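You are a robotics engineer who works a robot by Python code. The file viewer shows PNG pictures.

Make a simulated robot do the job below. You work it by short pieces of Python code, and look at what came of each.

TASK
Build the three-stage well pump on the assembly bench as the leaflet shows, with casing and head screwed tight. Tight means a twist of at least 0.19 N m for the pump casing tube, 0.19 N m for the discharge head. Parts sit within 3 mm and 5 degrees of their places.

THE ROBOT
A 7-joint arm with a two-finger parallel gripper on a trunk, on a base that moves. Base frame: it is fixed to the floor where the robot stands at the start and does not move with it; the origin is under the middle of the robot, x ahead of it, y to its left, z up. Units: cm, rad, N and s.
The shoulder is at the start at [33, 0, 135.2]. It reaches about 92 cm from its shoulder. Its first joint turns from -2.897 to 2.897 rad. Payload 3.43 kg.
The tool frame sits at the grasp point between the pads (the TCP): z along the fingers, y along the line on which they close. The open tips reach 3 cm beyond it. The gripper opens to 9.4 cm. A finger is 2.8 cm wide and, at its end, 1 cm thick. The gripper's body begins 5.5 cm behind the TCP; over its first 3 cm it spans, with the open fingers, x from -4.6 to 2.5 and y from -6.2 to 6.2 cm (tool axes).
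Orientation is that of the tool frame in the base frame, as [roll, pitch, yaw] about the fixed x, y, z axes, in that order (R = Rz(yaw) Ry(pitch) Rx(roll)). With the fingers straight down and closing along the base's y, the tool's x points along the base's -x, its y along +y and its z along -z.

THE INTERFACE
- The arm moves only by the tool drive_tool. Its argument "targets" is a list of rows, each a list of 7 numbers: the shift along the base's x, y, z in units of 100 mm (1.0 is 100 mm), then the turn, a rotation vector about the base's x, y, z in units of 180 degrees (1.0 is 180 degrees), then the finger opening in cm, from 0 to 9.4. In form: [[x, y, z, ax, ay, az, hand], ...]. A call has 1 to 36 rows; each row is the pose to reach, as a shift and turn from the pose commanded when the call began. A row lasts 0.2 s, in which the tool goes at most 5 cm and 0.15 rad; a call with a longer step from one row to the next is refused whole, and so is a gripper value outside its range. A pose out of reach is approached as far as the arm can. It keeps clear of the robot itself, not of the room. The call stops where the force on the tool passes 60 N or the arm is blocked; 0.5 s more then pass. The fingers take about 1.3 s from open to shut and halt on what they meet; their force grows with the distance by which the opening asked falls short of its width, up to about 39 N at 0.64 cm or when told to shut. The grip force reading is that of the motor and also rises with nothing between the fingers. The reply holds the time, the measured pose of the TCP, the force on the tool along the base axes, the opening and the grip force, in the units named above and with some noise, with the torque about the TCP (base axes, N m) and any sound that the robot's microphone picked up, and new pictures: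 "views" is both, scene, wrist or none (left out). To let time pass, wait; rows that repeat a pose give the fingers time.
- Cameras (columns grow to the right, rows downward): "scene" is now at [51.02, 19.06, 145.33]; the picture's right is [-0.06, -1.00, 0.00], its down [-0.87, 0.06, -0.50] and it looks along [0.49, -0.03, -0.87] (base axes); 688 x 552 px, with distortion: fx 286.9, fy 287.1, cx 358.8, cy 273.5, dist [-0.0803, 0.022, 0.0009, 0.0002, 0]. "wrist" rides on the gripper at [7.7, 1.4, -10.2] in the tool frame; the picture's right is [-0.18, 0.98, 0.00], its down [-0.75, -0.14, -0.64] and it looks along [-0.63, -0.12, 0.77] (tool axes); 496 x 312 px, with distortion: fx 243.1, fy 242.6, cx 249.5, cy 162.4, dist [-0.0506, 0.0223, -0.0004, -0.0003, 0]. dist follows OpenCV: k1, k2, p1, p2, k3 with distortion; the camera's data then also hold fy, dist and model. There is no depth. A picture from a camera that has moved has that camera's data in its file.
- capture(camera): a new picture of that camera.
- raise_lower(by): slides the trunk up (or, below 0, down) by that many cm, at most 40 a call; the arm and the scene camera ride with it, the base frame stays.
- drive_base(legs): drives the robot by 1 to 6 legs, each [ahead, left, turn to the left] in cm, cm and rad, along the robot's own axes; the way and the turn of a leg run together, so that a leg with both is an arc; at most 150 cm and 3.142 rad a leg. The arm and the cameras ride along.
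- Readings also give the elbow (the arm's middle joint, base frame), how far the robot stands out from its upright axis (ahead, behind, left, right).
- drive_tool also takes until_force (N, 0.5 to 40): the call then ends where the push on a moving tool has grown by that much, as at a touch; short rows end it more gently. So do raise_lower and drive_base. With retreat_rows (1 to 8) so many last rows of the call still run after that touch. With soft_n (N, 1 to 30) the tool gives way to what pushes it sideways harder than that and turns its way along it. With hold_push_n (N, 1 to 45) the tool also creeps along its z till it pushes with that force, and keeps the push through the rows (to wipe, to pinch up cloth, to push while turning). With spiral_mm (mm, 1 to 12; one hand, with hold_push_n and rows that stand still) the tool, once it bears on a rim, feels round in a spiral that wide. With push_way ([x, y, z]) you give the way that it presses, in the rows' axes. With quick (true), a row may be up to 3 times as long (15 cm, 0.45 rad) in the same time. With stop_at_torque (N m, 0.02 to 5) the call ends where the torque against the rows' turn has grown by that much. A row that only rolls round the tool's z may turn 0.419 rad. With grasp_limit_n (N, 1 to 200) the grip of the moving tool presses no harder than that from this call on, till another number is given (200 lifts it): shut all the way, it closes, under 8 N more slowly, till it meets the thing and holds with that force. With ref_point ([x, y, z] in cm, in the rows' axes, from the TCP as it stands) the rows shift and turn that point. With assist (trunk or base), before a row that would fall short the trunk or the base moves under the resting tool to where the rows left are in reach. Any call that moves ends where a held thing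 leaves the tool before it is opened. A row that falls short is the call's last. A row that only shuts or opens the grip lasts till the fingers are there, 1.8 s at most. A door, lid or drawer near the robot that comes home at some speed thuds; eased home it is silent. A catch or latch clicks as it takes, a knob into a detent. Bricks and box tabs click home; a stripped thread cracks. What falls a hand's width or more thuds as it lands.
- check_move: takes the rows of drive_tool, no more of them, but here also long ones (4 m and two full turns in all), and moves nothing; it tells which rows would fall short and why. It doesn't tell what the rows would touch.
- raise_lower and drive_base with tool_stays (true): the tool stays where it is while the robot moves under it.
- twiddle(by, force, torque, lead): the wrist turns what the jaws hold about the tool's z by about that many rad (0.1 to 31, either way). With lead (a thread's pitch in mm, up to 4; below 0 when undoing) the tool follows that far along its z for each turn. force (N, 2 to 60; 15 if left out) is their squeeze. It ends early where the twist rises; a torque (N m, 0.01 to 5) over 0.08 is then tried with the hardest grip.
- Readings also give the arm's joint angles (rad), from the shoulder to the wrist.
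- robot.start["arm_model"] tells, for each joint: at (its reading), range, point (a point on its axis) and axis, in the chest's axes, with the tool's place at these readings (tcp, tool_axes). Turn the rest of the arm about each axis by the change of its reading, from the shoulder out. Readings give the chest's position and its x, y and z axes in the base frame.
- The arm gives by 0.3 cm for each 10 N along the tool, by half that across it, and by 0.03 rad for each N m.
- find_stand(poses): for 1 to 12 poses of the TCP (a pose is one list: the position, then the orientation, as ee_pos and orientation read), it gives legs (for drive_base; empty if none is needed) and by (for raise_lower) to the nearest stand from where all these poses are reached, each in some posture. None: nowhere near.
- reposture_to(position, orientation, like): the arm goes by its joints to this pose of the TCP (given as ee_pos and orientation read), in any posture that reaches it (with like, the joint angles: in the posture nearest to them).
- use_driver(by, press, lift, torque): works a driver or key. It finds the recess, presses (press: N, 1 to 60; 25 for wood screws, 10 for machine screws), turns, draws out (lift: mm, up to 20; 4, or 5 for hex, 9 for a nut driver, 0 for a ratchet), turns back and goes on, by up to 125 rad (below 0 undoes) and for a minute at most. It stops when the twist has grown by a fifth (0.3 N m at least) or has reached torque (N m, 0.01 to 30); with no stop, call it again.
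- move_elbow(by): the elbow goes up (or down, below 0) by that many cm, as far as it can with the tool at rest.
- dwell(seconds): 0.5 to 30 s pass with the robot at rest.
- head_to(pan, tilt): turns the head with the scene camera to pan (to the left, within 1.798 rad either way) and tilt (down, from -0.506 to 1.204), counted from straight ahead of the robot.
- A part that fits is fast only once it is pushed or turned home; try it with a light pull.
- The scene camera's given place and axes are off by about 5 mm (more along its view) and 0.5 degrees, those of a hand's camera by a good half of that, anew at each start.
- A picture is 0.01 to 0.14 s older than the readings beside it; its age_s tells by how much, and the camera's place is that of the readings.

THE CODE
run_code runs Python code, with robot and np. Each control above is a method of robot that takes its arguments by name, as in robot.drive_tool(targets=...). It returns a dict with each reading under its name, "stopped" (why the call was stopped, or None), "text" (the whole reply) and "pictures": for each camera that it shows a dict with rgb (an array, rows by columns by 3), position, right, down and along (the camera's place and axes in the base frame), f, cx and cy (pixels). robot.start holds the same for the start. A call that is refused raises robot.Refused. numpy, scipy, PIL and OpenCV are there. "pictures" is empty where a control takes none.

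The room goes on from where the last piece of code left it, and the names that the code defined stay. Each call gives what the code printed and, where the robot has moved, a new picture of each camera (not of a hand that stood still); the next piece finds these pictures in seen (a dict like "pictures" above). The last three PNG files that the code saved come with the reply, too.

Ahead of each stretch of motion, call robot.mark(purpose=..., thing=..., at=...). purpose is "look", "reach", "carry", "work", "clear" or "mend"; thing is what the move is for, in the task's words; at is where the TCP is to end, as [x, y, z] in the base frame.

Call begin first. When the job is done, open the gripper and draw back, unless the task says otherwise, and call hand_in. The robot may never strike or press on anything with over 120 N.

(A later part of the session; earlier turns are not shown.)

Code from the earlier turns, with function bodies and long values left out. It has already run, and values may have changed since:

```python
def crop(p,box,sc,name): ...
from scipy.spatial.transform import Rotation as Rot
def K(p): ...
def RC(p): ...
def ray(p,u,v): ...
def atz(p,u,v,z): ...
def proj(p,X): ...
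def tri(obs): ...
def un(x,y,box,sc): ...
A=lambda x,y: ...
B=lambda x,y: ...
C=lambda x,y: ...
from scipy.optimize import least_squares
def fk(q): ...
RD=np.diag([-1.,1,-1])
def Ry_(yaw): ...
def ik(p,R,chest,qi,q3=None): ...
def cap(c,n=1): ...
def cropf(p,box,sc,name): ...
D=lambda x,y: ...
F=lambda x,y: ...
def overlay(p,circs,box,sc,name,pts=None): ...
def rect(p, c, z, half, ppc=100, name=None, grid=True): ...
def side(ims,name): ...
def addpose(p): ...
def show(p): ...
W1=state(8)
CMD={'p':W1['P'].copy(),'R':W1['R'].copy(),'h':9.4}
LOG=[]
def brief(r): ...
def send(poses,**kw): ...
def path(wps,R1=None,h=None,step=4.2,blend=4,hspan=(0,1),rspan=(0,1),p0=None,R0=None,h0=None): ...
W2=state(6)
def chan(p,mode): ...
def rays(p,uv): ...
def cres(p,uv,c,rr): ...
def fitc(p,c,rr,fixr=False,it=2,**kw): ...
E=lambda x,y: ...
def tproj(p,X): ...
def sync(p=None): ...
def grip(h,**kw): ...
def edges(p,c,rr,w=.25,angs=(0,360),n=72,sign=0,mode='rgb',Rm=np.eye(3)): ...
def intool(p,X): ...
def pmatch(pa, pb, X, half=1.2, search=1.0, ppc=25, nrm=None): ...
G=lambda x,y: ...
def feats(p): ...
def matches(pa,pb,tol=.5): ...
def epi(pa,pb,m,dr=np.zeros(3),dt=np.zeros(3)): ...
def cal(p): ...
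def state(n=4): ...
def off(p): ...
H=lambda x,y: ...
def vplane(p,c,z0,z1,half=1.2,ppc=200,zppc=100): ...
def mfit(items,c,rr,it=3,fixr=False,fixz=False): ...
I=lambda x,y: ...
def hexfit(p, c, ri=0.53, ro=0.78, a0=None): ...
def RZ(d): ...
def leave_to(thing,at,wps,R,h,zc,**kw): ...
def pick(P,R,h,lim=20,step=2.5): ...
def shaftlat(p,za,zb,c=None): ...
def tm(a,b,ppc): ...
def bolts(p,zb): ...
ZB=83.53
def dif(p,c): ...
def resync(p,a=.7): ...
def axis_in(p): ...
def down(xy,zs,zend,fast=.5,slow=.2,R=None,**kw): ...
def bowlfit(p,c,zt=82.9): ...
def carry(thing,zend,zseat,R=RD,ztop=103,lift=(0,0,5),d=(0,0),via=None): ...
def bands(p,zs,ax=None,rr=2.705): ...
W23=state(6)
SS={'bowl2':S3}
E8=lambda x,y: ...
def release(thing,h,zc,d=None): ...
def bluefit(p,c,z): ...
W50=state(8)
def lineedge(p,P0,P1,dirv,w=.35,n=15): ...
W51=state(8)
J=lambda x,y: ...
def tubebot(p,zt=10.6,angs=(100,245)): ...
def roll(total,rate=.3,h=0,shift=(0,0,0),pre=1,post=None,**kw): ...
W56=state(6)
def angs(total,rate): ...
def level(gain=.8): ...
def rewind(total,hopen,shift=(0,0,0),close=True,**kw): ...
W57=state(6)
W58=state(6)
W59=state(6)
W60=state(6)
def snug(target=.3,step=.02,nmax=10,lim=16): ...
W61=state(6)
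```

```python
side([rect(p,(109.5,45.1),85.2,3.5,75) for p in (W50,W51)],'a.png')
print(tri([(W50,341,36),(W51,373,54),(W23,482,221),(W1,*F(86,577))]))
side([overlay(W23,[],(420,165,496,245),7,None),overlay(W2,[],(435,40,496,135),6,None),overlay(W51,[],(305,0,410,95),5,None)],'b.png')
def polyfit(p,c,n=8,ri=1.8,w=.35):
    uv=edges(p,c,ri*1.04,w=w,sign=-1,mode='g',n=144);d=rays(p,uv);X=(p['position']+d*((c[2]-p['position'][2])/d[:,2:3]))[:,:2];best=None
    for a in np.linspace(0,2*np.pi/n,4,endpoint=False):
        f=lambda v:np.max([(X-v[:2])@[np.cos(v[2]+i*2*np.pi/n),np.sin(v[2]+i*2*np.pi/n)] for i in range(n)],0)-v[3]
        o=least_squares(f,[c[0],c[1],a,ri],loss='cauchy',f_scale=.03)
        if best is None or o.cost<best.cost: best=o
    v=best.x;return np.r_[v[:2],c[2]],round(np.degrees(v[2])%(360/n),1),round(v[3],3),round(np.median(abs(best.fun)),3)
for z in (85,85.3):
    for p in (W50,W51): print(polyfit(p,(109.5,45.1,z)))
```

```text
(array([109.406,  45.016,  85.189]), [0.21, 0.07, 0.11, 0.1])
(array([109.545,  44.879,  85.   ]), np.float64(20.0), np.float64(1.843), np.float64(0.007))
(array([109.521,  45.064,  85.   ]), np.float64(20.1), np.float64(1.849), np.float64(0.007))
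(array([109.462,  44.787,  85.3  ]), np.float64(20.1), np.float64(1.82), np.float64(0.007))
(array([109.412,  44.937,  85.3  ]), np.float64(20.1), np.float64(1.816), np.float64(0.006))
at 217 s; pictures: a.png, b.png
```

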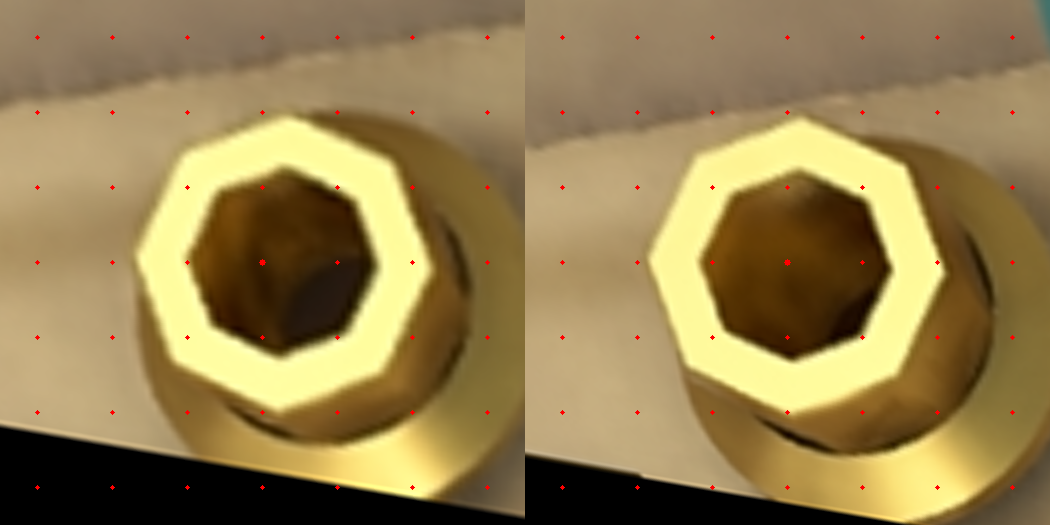

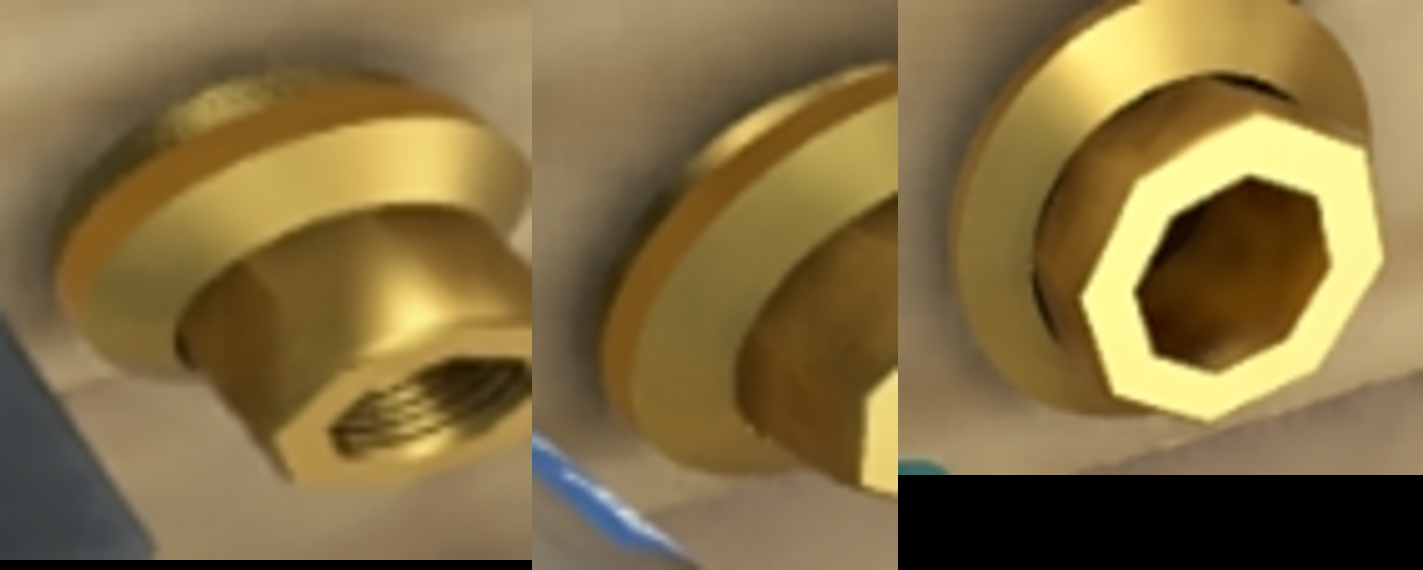

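```python
release("pump casing tube",7.4,102);resync(state(1))
r=leave_to("discharge head",[109.45,45.0,86.7],[[92,14,103.5],[107,42,97],[109.45,45.0,90.5]],RZ(20),5.4,104,rspan=(.03,.97),hspan=(.3,.7))
W62=state(8);show(W62)
for z in (85.1,85.3,85.5): print(polyfit(W62,(109.45,44.95,z)))
SS['tube']=cap('scene',6);crop(SS['tube'],(540,295,655,390),8,'b.png');crop(W62,(195,40,305,150),7,'a.png')
```

```text
t 217.3 stop None pos [85.61, -3.28, 96.1] ori [-3.138, 0.003, 0.584] F [-0.2, 0.0, 0.5] M [-0.05, -0.01, 0.0] open 7.43 gf 0.1 q [-0.105, 1.213, 1.707, 1.621, -1.208, -1.461, 1.002]
   > mean force: [1.33, -0.31, -0.88]
   > joints allow a turn about the tool's z of: [1.92, -4.363]
t 222.5 stop None pos [109.24, 45.05, 90.46] ori [-3.14, -0.005, -2.802] F [-0.2, 0.3, 0.6] M [0.04, -0.02, -0.02] open 5.55 gf 0.1 q [-0.846, 1.087, 1.435, 0.955, -1.103, -1.403, -0.447]
   > joints allow a turn about the tool's z of: [3.491, -2.618]
P [109.236  45.03   90.606] rot(deg) [-0.174  0.287 19.621]
(array([109.525,  44.842,  85.1  ]), np.float64(19.7), np.float64(1.856), np.float64(0.012))
(array([109.423,  44.828,  85.3  ]), np.float64(19.8), np.float64(1.832), np.float64(0.011))
(array([109.322,  44.814,  85.5  ]), np.float64(19.8), np.float64(1.809), np.float64(0.011))
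at 223 s; pictures: scene, wrist, b.png, a.png
```

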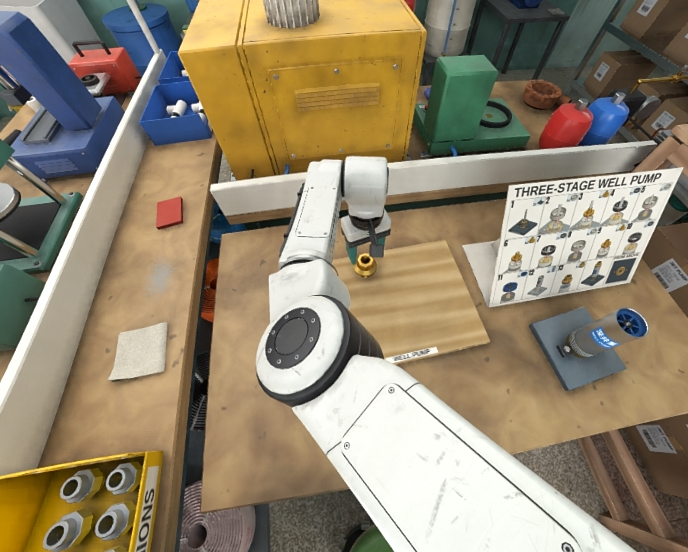

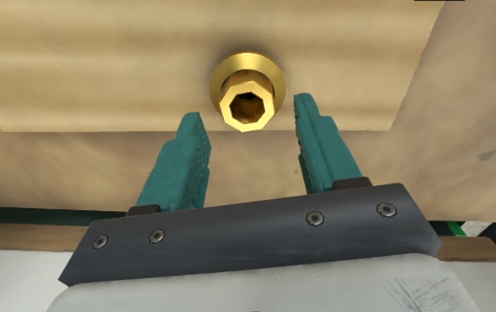

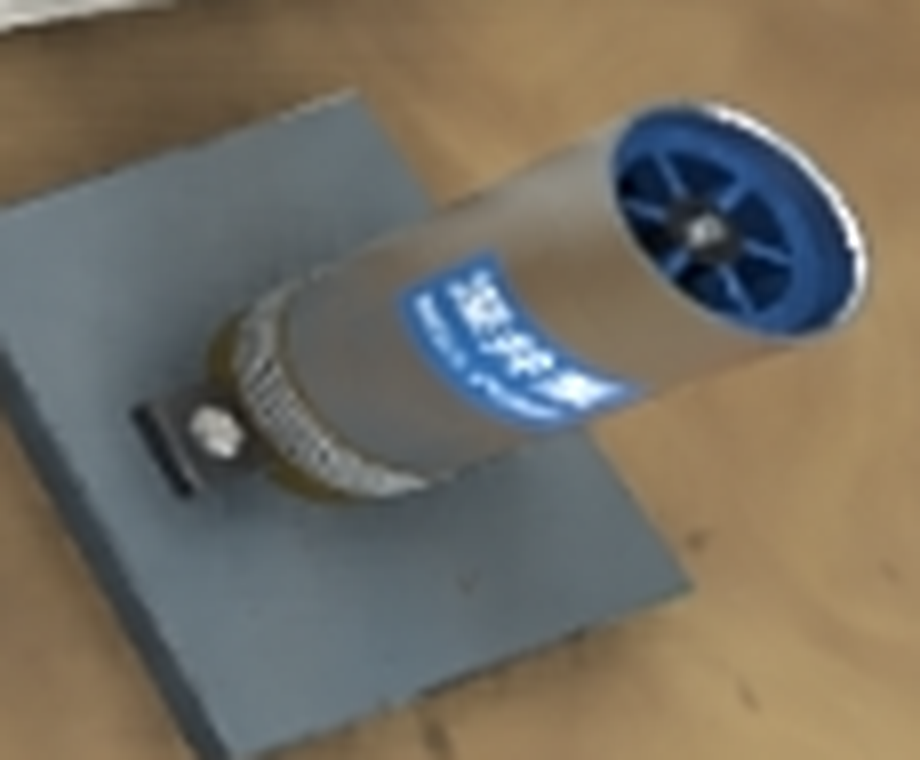

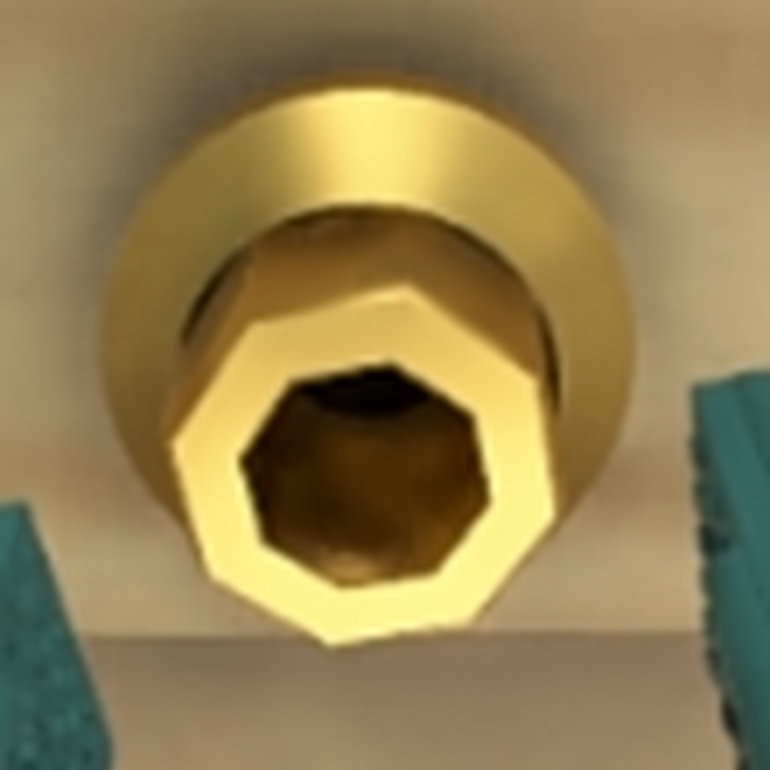

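```python
resync(W62,.9)
r=pick([109.44,44.92,86.7],RZ(19.9),5.0,20)
W63=state(8);show(W63)
f=polyfit(W63,(109.42,44.85,85.33));HT=intool(W63,f[0]);print(f,HT)
assert 3.3<r['opening']<3.8
HT=np.array([np.clip(HT[0],-.15,.2),-.07,HT[2]])
r=carry("discharge head",103.9,102.3,R=RZ(20),ztop=106.5)
W64=state(8);show(W64);print(bolts(W64,ZB),W64['P']+W64['R']@HT)
side([overlay(p,[],(190,10,310,180),5,None) for p in (W63,W64)],'a.png')
```

```text
t 224.3 stop None pos [109.54, 45.0, 86.67] ori [3.138, 0.006, -2.793] F [-1.2, -0.2, 0.5] M [-0.02, -0.02, 0.01] open 3.88 gf 20.1 q [-0.794, 1.04, 1.419, 0.841, -1.068, -1.325, -0.408]
   > joints allow a turn about the tool's z of: [3.316, -2.618]
P [109.753  44.922  86.667] rot(deg) [ 0.153 -0.151 19.921]
(array([109.537,  44.788,  85.33 ]), np.float64(20.3), np.float64(1.854), np.float64(0.023)) [ 0.252 -0.056  1.336]
Traceback (most recent call last):
  File "code75", line 6, in <module>
    assert 3.3<r['opening']<3.8
           ^^^^^^^^^^^^^^^^^^^^
AssertionError
at 224 s; pictures: scene, wrist
```

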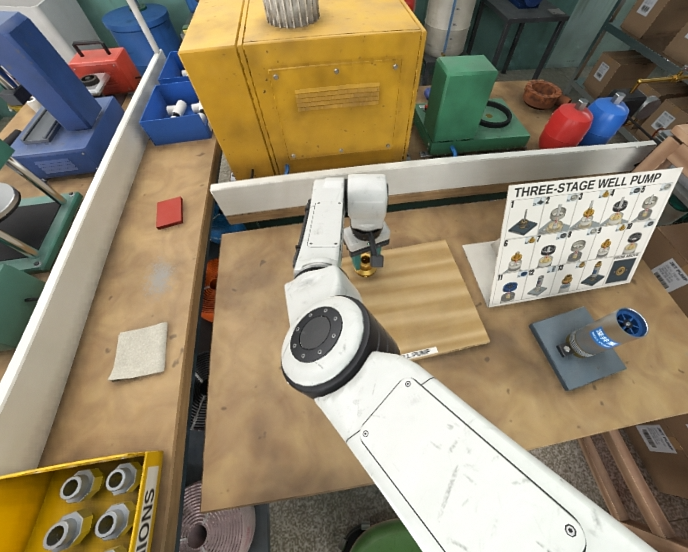

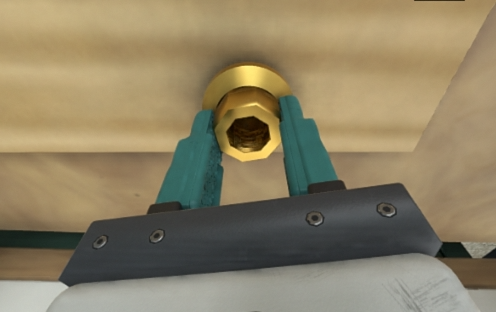

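```python
HT=np.array([.25,-.07,1.34])
resync(W63,.6)
r=carry("discharge head",103.8,102.3,R=RZ(20),ztop=106.5)
W64=state(8);show(W64);print(bolts(W64,ZB),W64['P']+W64['R']@HT)
f=polyfit(W64,W64['P']+W64['R']@HT);print(f,intool(W64,f[0]))
side([overlay(p,[],(190,10,310,180),5.5,None) for p in (W63,W64)],'a.png')
for p,c in ((W62,(109.41,44.83,82.6)),(W63,(109.54,44.79,82.6)),(W64,W64['P']+W64['R']@[.25,-.07,4.07])):
    f=fitc(p,c,3.0,w=.2,sign=-1,mode='g',angs=(130,260),it=3);print(f[:3],intool(p,f[0]))
```

```text
t 228.1 stop None pos [85.95, -3.31, 103.72] ori [-3.139, 0.005, -2.795] F [-0.7, -0.1, -4.5] M [0.02, -0.01, 0.02] open 3.88 gf 19.4 q [-0.11, 1.155, 1.456, 1.707, -1.164, -1.73, -1.88]
   > joints allow a turn about the tool's z of: [4.887, -1.222]
P [ 85.912  -3.27  103.696] rot(deg) [-0.176 -0.16  20.018]
[(array([85.631, -3.308]), 0.96), (array([85.626, -3.292]), 0.98)] [ 85.706  -3.424 102.355]
(array([ 85.684,  -3.41 , 102.355]), np.float64(21.2), np.float64(1.847), np.float64(0.031)) [ 0.266 -0.05   1.34 ]
(array([109.451,  44.818,  82.6  ]), np.float64(3.053), 0.009) [-0.172 -0.248  8.006]
(array([109.623,  44.787,  82.6  ]), np.float64(3.053), 0.006) [ 0.178 -0.094  4.066]
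(array([86.105, -3.503, 99.625]), np.float64(3.376), 0.032) [-0.09  -0.273  4.072]
at 228 s; pictures: scene, wrist, a.png
```

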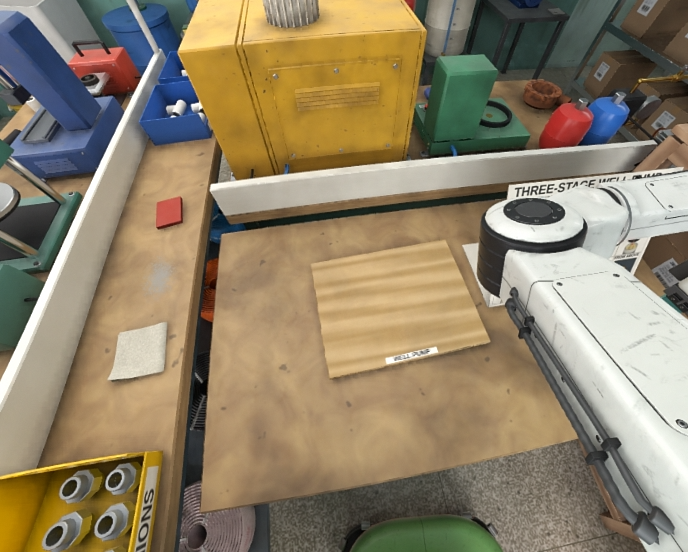

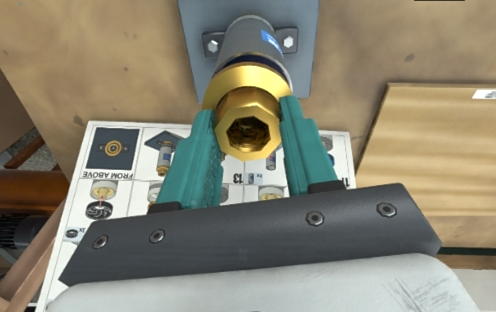

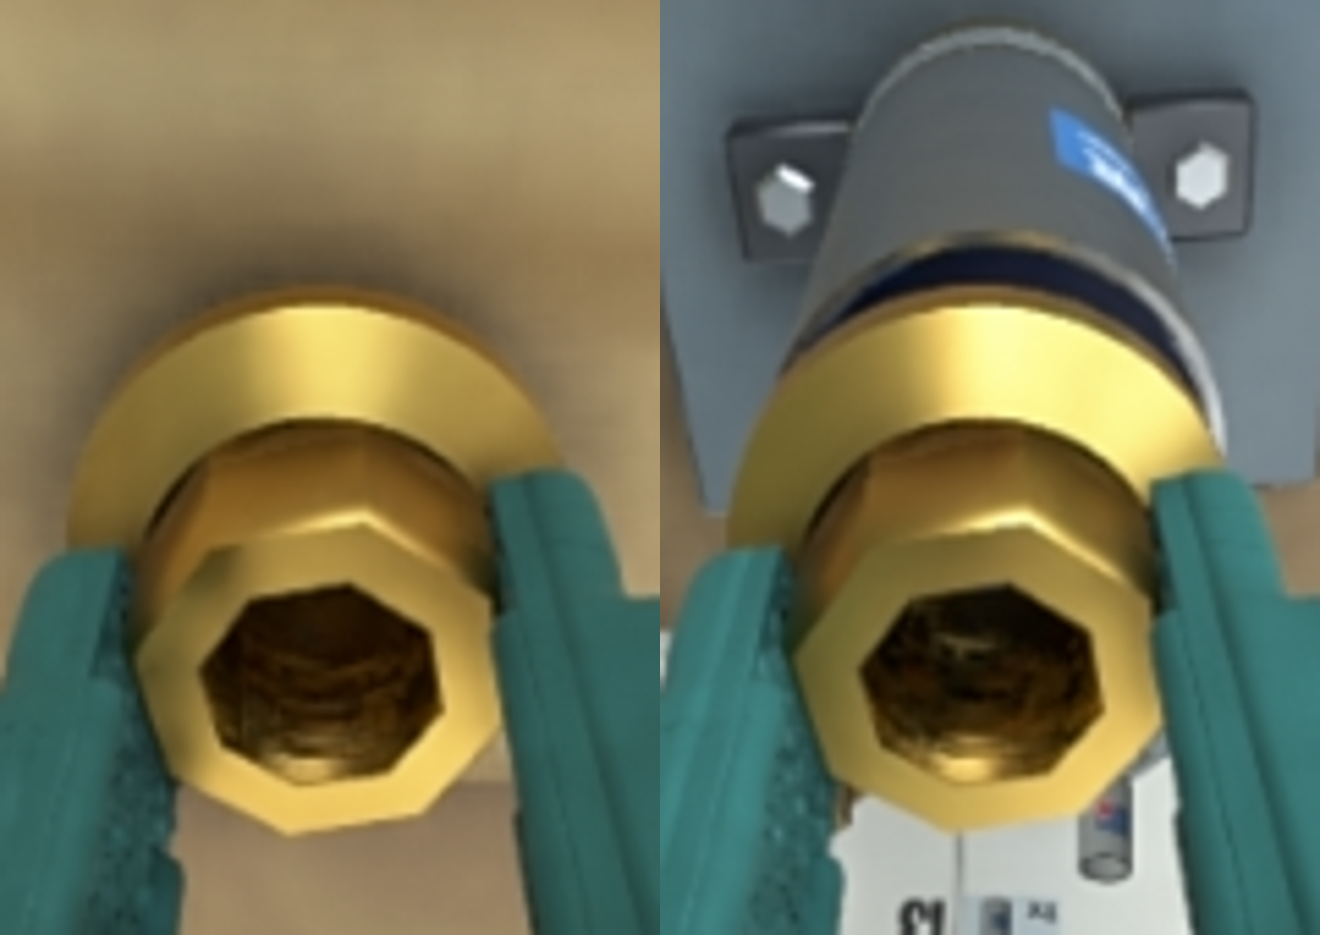

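```python
Rn=level().as_matrix()@CMD['R']
r=down(CMD['p'][:2]+[-.09,.11],104,101.6,slow=.2,R=Rn,until_force=5)
W65=state(8);show(W65);print(bolts(W65,ZB),W65['P']+W65['R']@HT)
crop(W65,(190,10,310,180),5.5,'a.png')
```

```text
t 230.3 stop stopped in row 8: the force on the tool changed by as much as was asked; the commanded pose now lies on the row's line, as far along as the tool got pos [85.75, -3.19, 102.54] ori [-3.14, -0.006, -2.793] F [0.3, -2.8, -5.4] M [0.04, -0.03, 0.0] open 3.88 gf 19.9 q [-0.12, 1.133, 1.468, 1.702, -1.15, -1.714, -1.868]
   > joints allow a turn about the tool's z of: [4.887, -1.222]
   > stopped in row 8: the force on the tool changed by as much as was asked; the commanded pose now lies on the row's line, as far along as the tool got
P [ 85.821  -3.042 102.394] rot(deg) [-0.304  0.246 20.048]
[(array([85.648, -3.278]), 0.96), (array([85.633, -3.21 ]), 0.97)] [ 85.607  -3.202 101.056]
at 230 s; pictures: scene, wrist, a.png
```

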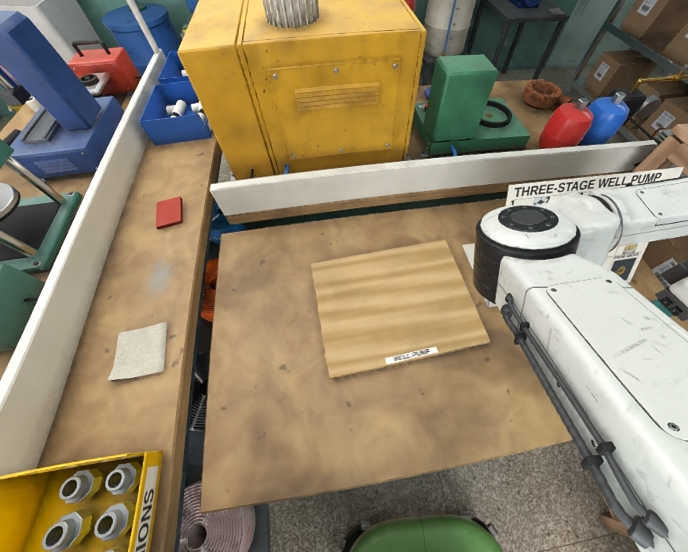

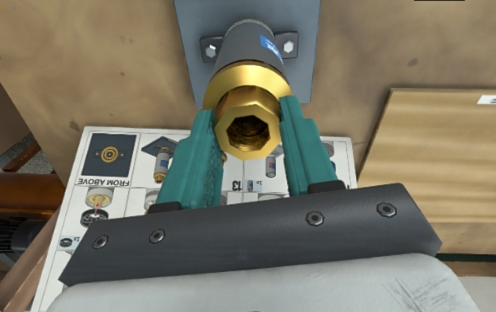

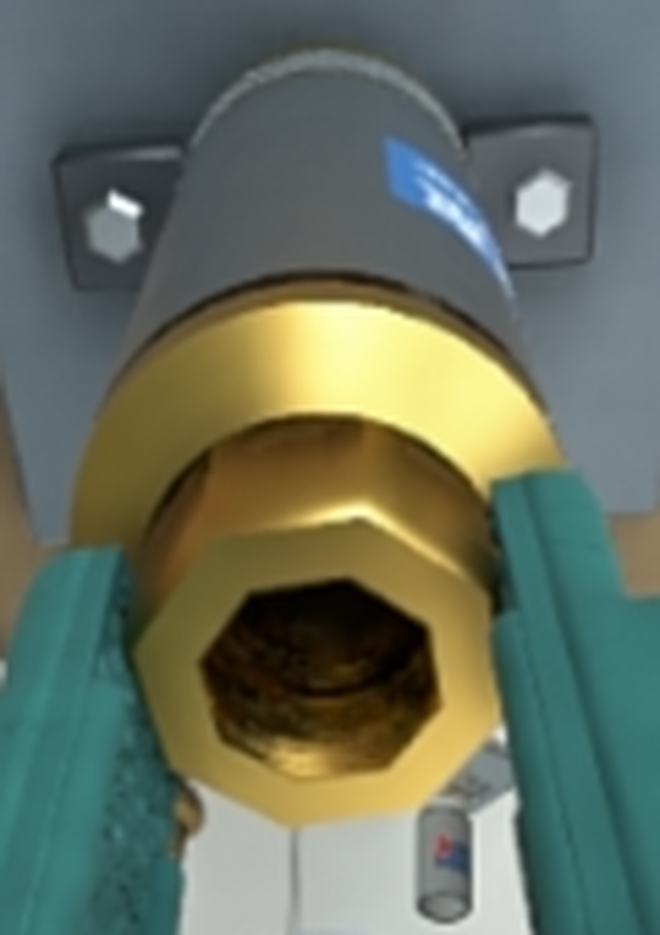

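```python
robot.mark(purpose="work",thing="discharge head",at=[85.62,-3.27,101.9])
e=np.array([.19,.07,0]);L=level(.6);s0=np.array([0,-.06,0])
rows=[]
for t in np.r_[0,angs(4.5,.142)]:
    Rz_=Rot.from_euler('z',-t);rows.append([float(v) for v in np.r_[(s0+Rz_.apply(e)-e)/10,(Rz_*L).as_rotvec()/np.pi,0]])
print(len(rows))
r=robot.drive_tool(targets=rows,hold_push_n=4,stop_at_torque=.18,grasp_limit_n=14);brief(r);sync()
W66=state(6);show(W66)
side([overlay(p,[],(190,10,310,180),4.5,None) for p in (W65,W66)],'a.png')
```

```text
34
t 231.4 stop stopped in row 3: the torque grew by the amount asked; the commanded pose is now the measured one pos [85.75, -3.21, 102.55] ori [-3.141, 0.0, -2.837] F [-1.2, -0.7, -5.1] M [-0.01, 0.05, -0.05] open 3.88 gf 16.1 q [-0.115, 1.134, 1.468, 1.7, -1.147, -1.717, -1.827]
   > joints allow a turn about the tool's z of: [4.887, -1.222]
   > stopped in row 3: the torque grew by the amount asked; the commanded pose is now the measured one
P [ 85.898  -3.114 102.311] rot(deg) [-0.075  0.007 17.574]
at 231 s; pictures: scene, wrist, a.png
```

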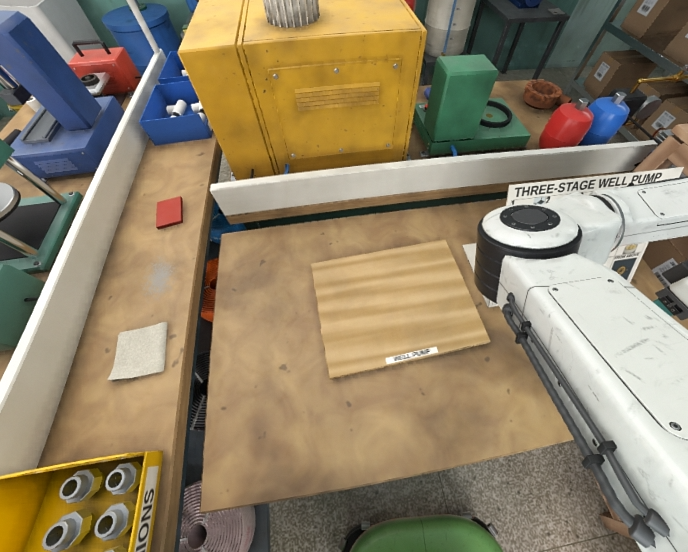

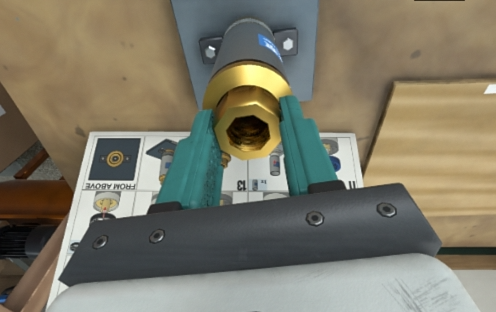

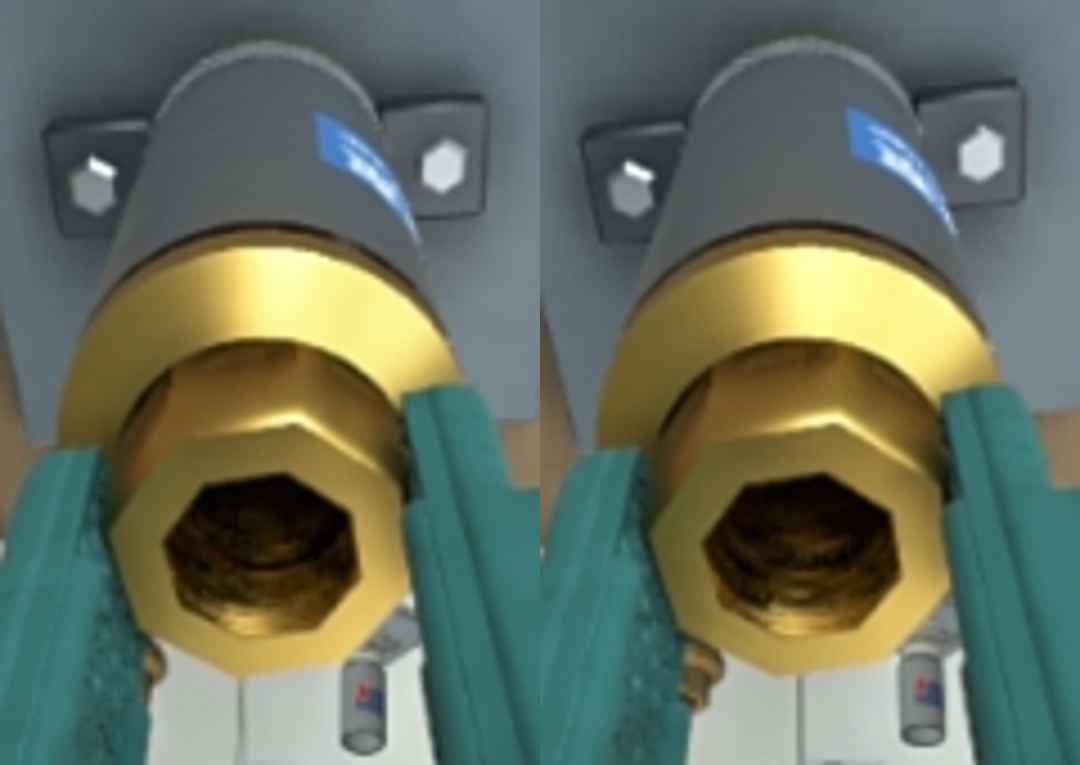

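```python
robot.mark(purpose="mend",thing="discharge head",at=[85.62,-3.27,102.4])
cur=(W66['P']+np.array(LOG[-1]['ee_pos']))/2;print(cur)
r=rewind(.8,5.2,(85.60-cur[0],-3.28-cur[1],0),close=False)
W67=state(8);show(W67);print(bolts(W67,ZB),bolts(W66,ZB))
for p in (W66,W67):
    for z in (100.9,101.1): f=polyfit(p,(85.62,-3.28,z));print(f,intool(p,f[0]))
side([overlay(p,[],(190,10,310,180),4.5,None) for p in (W66,W67)],'a.png')
S5=cap('scene',6);crop(S5,(570,270,688,380),8,'b.png')
```

```text
[ 85.824  -3.162 102.43 ]
t 233.7 stop None pos [85.72, -3.36, 102.28] ori [3.139, -0.003, -2.034] F [0.0, 0.2, 0.5] M [-0.01, -0.02, -0.01] open 5.16 gf 0.1 q [-0.106, 1.044, 1.375, 1.705, -1.063, -1.806, -2.585]
   > joints allow a turn about the tool's z of: [5.76, -0.524]
P [ 85.604  -3.426 102.316] rot(deg) [ 0.171  0.224 63.5  ]
[(array([86.345, -3.528]), 0.42), (array([85.615, -3.43 ]), 0.9)] [(array([85.678, -3.326]), 0.97), (array([85.652, -3.257]), 0.97)]
(array([ 85.633,  -3.254, 100.9  ]), np.float64(19.2), np.float64(1.852), np.float64(0.044)) [ 0.296 -0.052  1.411]
(array([ 85.511,  -3.265, 101.1  ]), np.float64(19.4), np.float64(1.824), np.float64(0.04)) [ 0.414 -0.026  1.211]
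(array([ 85.617,  -3.337, 100.9  ]), np.float64(17.0), np.float64(1.828), np.float64(0.01)) [-0.091  0.024  1.416]
(array([ 85.542,  -3.446, 101.1  ]), np.float64(17.1), np.float64(1.798), np.float64(0.01)) [0.04  0.042 1.216]
at 234 s; pictures: scene, wrist, a.png, b.png
```

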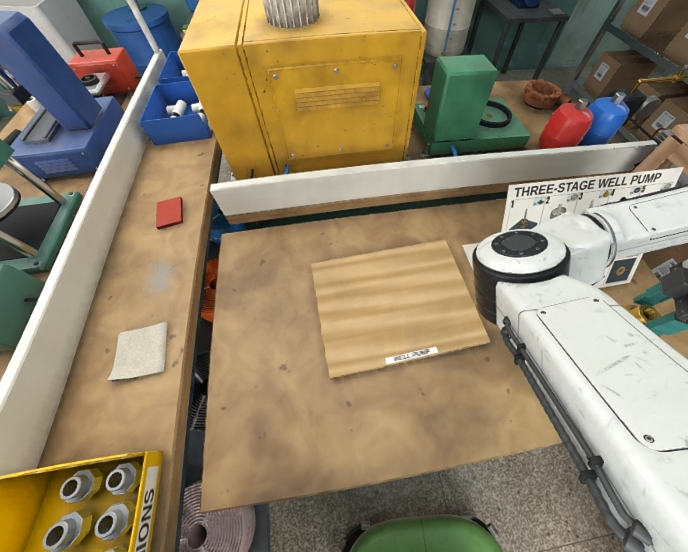

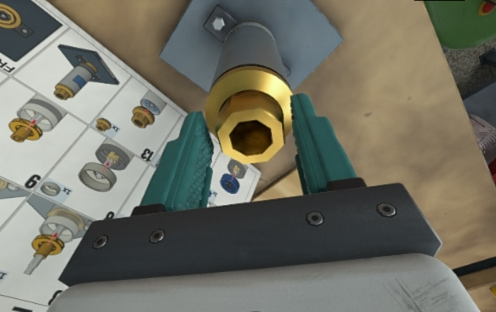

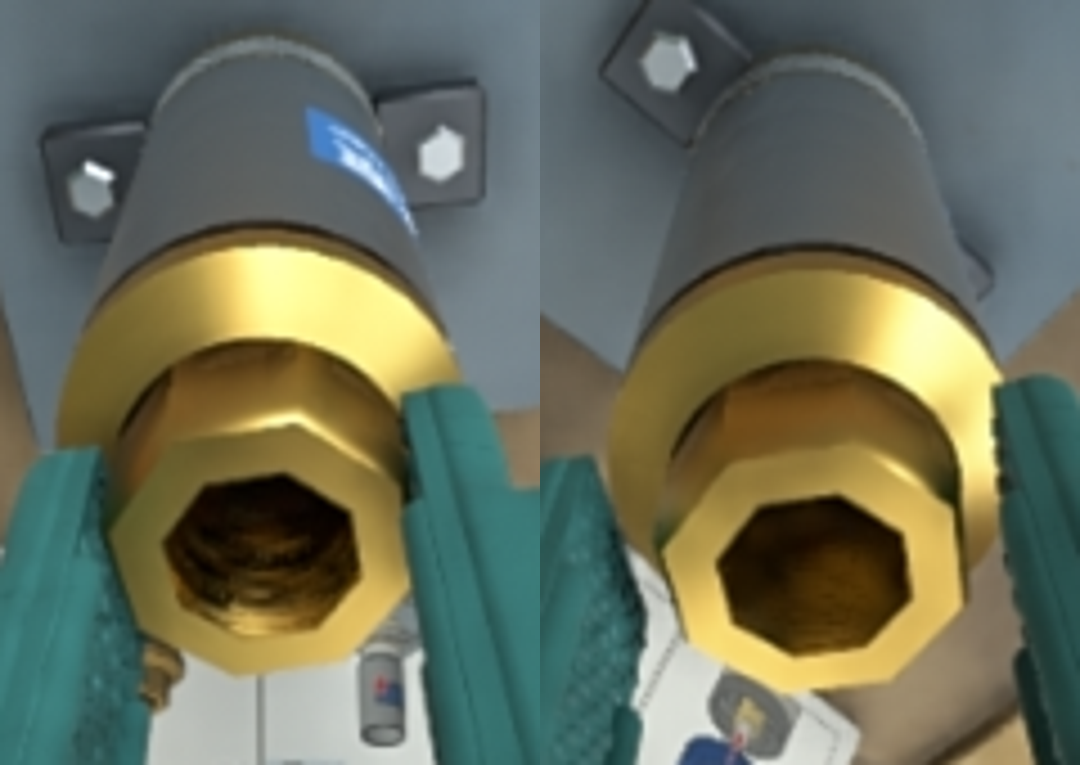

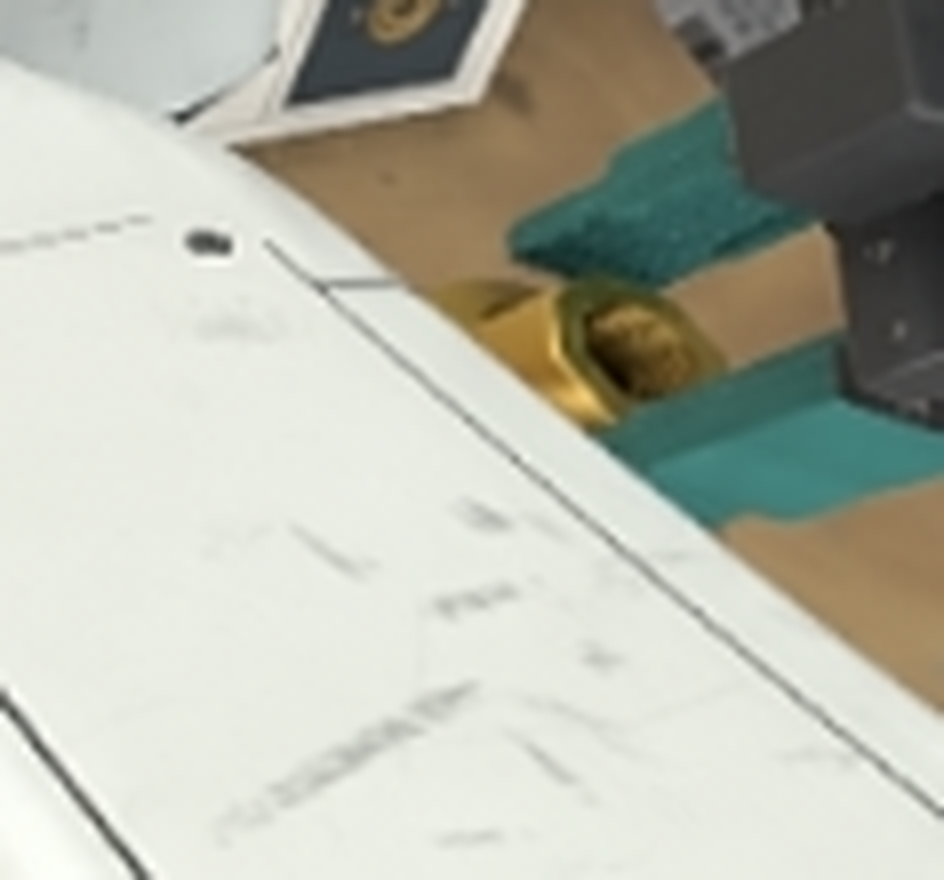

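```python
def headgeo(p,c,zt):
    yaw=np.degrees(Rot.from_matrix(p['R']@RD.T).as_euler('xyz'))[2]
    t=polyfit(p,(*c,zt));f=fitc(p,(*c,zt-2.65),3.03,w=.12,sign=-1,mode='g',angs=(yaw+105,yaw+235),it=3);g=fitc(p,(*c,zt-2.0),2.0,w=.12,sign=1,mode='g',angs=(yaw+115,yaw+225),it=3)
    print('top',t,'flange',f[:3],'neck',g[:3]);return t,f,g
headgeo(W62,(109.41,44.83),85.33);t,f,g=headgeo(W67,(85.617,-3.337),100.9)
for z in (97.0,97.2): k=fitc(W67,(85.617,-3.38,z),3.0,w=.12,sign=1,mode='b',angs=(63+115,63+225),it=3);print('tube rim',k[:3])
overlay(W67,[],(195,45,305,170),8,'a.png',np.r_[f[3],g[3],k[3]]);
```

```text
top (array([109.408,  44.826,  85.33 ]), np.float64(19.7), np.float64(1.829), np.float64(0.011)) flange (array([109.426,  44.815,  82.68 ]), np.float64(3.048), 0.007) neck (array([109.447,  44.825,  83.33 ]), np.float64(2.137), 0.003)
top (array([ 85.619,  -3.337, 100.9  ]), np.float64(17.1), np.float64(1.829), np.float64(0.009)) flange (array([85.609, -3.355, 98.25 ]), np.float64(3.037), 0.009) neck (array([85.626, -3.359, 98.9  ]), np.float64(2.105), 0.004)
tube rim (array([85.677, -3.268, 97.   ]), np.float64(3.106), 0.002)
tube rim (array([85.617, -3.351, 97.2  ]), np.float64(3.066), 0.002)
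at 234 s; pictures: a.png
```

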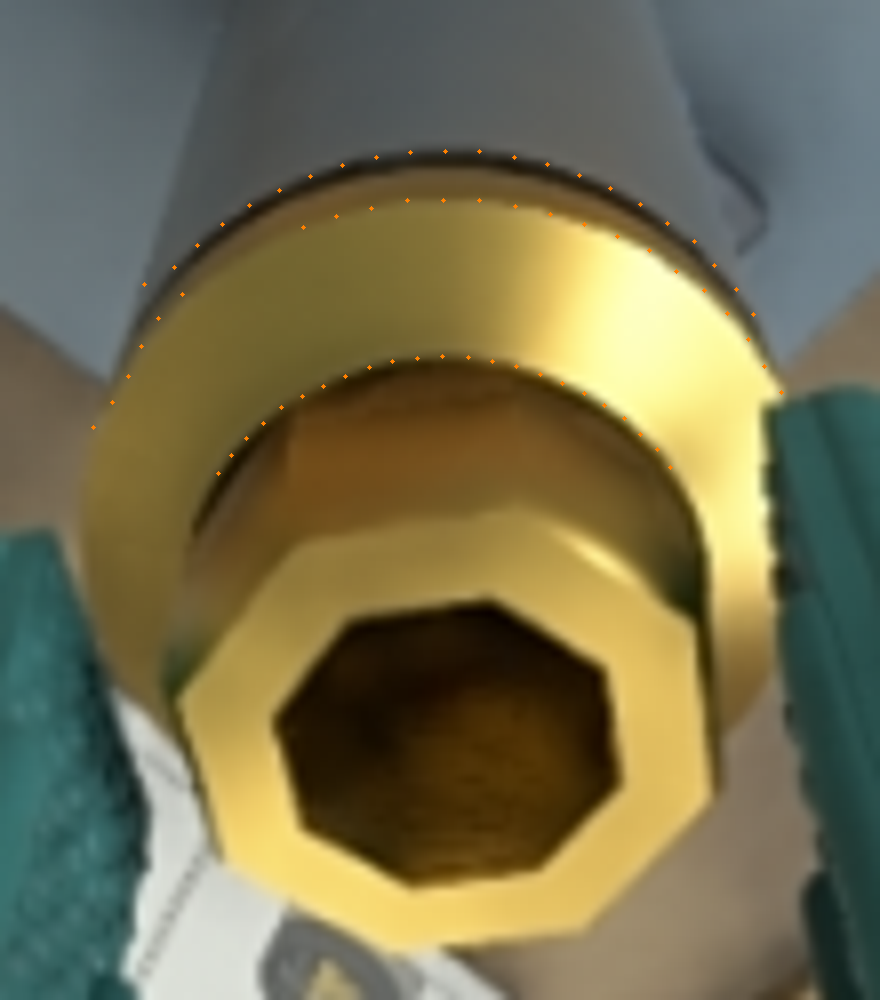

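```python
robot.mark(purpose="work",thing="discharge head",at=[85.62,-3.27,101.9])
p=CMD['p']+[-.015,.16,0]
r=send([(p,CMD['R'],4.8),(p,CMD['R'],0)],grasp_limit_n=14)
W68=state(4);show(W68)
r=roll(5.3,.25,pre=1,hold_push_n=2,stop_at_torque=.22,grasp_limit_n=14)
W69=state(6);show(W69)
side([overlay(p,[],(190,10,310,180),4.5,None) for p in (W68,W69)],'a.png')
```

```text
t 235.1 stop None pos [85.62, -3.16, 102.42] ori [3.142, -0.004, -2.034] F [2.2, -0.8, 1.5] M [0.05, 0.07, 0.02] open 3.89 gf 11.7 q [-0.112, 1.04, 1.375, 1.716, -1.059, -1.808, -2.587]
   > joints allow a turn about the tool's z of: [5.76, -0.524]
P [ 85.586  -3.181 102.435] rot(deg) [-0.097  0.277 63.554]
t 240.4 stop None pos [85.58, -3.16, 102.39] ori [3.141, 0.009, -1.058] F [0.6, -1.3, 2.8] M [0.05, 0.0, 0.04] open 3.88 gf 11.4 q [-0.091, 1.377, 1.712, 1.682, -1.368, -1.461, 2.59]
   > joints allow a turn about the tool's z of: [0.349, -5.76]
P [ 85.445  -3.287 102.258] rot(deg) [  0.001  -0.504 119.458]
at 240 s; pictures: scene, wrist, a.png
```

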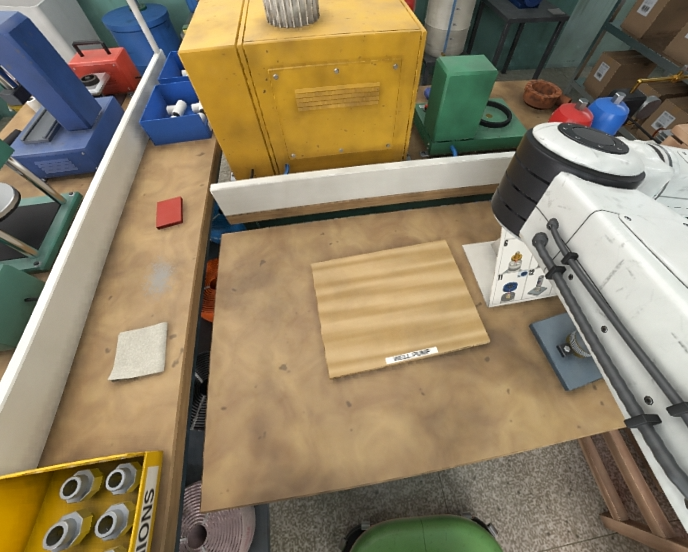

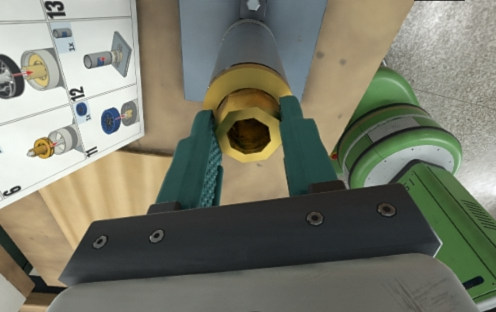

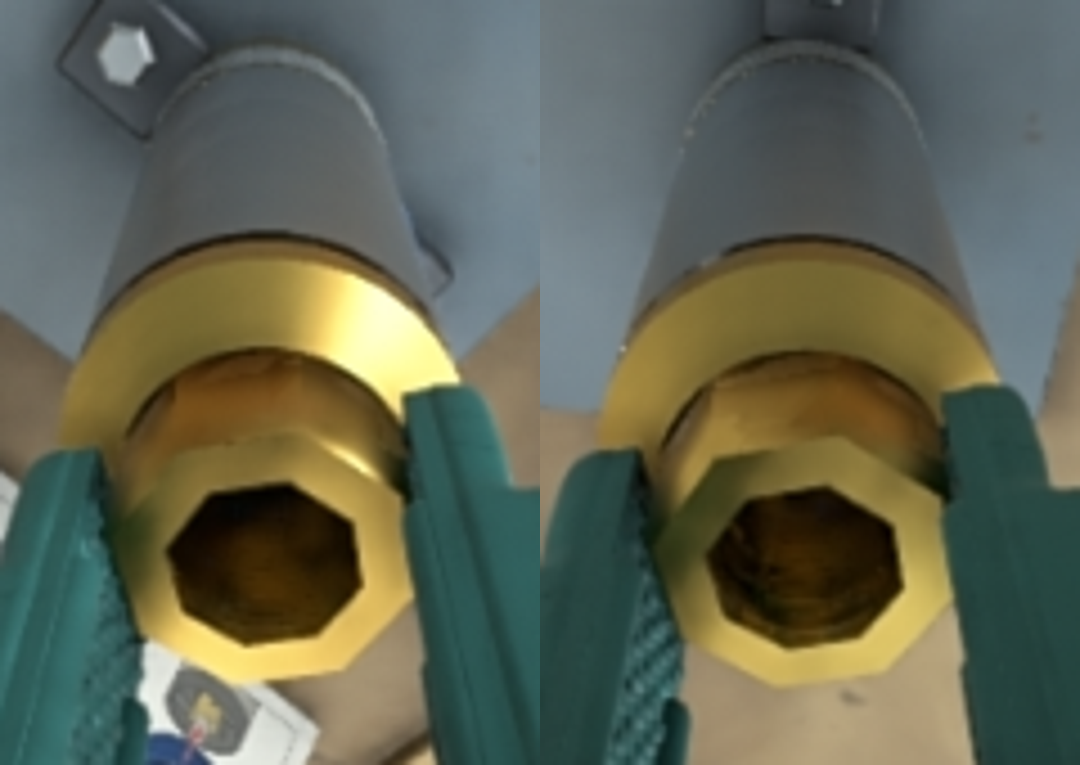

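```python
r=rewind(5.5,5.0,(0.03,-0.02,.08),grasp_limit_n=16)
W70=state(6);show(W70)
r=roll(5.45,.22,pre=1,hold_push_n=2,stop_at_torque=.2,grasp_limit_n=16)
W71=state(6);show(W71)
side([overlay(p,[],(190,10,310,180),4.5,None) for p in (W70,W71)],'a.png')
```

```text
t 246.1 stop None pos [85.64, -3.16, 102.25] ori [-3.141, 0.0, -1.834] F [-1.3, -1.0, 0.2] M [0.0, -0.03, -0.02] open 3.88 gf 15.5 q [-0.11, 1.025, 1.361, 1.716, -1.04, -1.822, -2.777]
   > joints allow a turn about the tool's z of: [5.934, -0.349]
P [ 85.606  -3.101 102.239] rot(deg) [ 0.015  0.083 74.868]
t 252.0 stop None pos [85.6, -3.21, 102.09] ori [3.14, 0.004, -1.007] F [-2.8, 0.7, 3.9] M [0.0, -0.05, 0.02] open 3.87 gf 15.1 q [-0.093, 1.381, 1.721, 1.684, -1.367, -1.449, 2.538]
   > joints allow a turn about the tool's z of: [0.349, -5.76]
P [ 85.429  -3.251 102.034] rot(deg) [  0.136  -0.276 122.22 ]
at 252 s; pictures: scene, wrist, a.png
```

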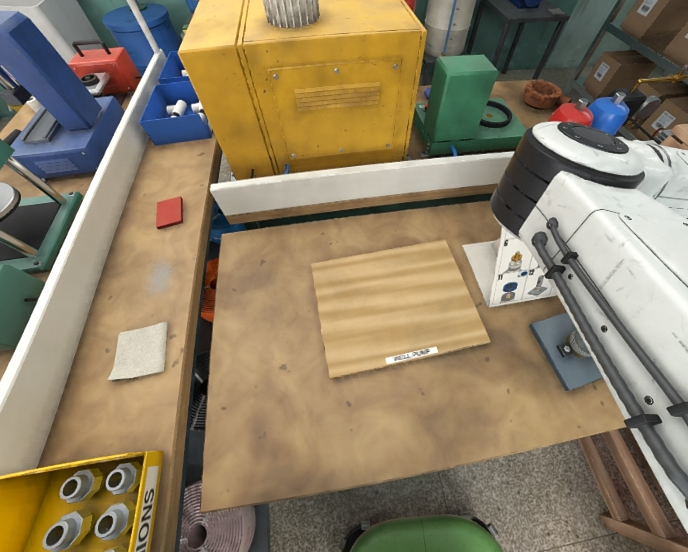

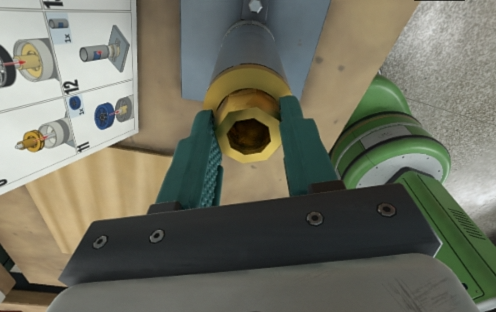

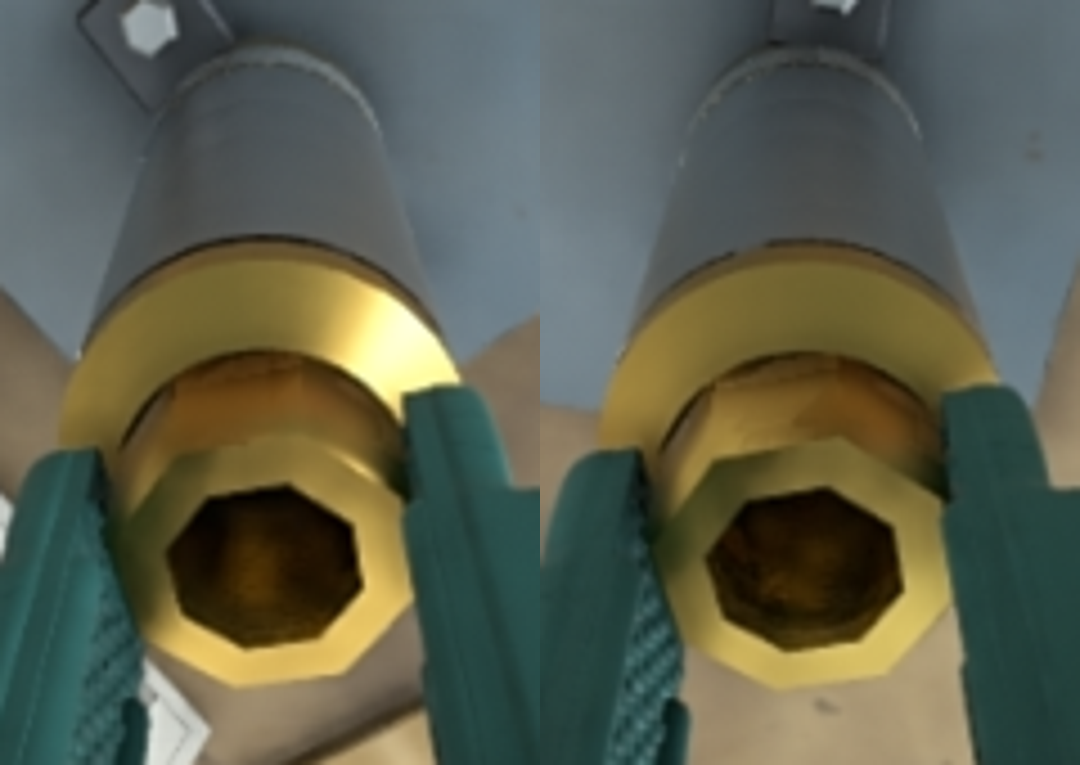

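```python
r=rewind(5.45,5.0,(0.0,-0.02,.05),grasp_limit_n=18)
W72=state(6);show(W72)
r=roll(5.3,.2,pre=1,hold_push_n=2,stop_at_torque=.2,grasp_limit_n=18)
W73=state(6);show(W73)
side([overlay(p,[],(190,10,310,180),4.5,None) for p in (W72,W73)],'a.png')
```

```text
t 257.9 stop None pos [85.71, -3.1, 102.1] ori [3.137, -0.006, -1.84] F [-0.7, 0.5, 1.3] M [-0.05, -0.01, 0.03] open 3.92 gf 15.3 q [-0.113, 1.019, 1.363, 1.712, -1.042, -1.815, -2.766]
   > joints allow a turn about the tool's z of: [5.934, -0.349]
P [ 85.569  -3.17  102.04 ] rot(deg) [ 0.261  0.33  74.73 ]
t 264.1 stop None pos [85.57, -3.28, 101.93] ori [3.138, 0.005, -0.857] F [-1.1, -1.1, 1.1] M [0.23, -0.04, 0.06] open 3.86 gf 18.4 q [-0.093, 1.368, 1.714, 1.681, -1.36, -1.456, 2.391]
   > joints allow a turn about the tool's z of: [0.524, -5.585]
P [ 85.488  -3.359 101.978] rot(deg) [  0.219  -0.32  130.966]
at 264 s; pictures: scene, wrist, a.png
```

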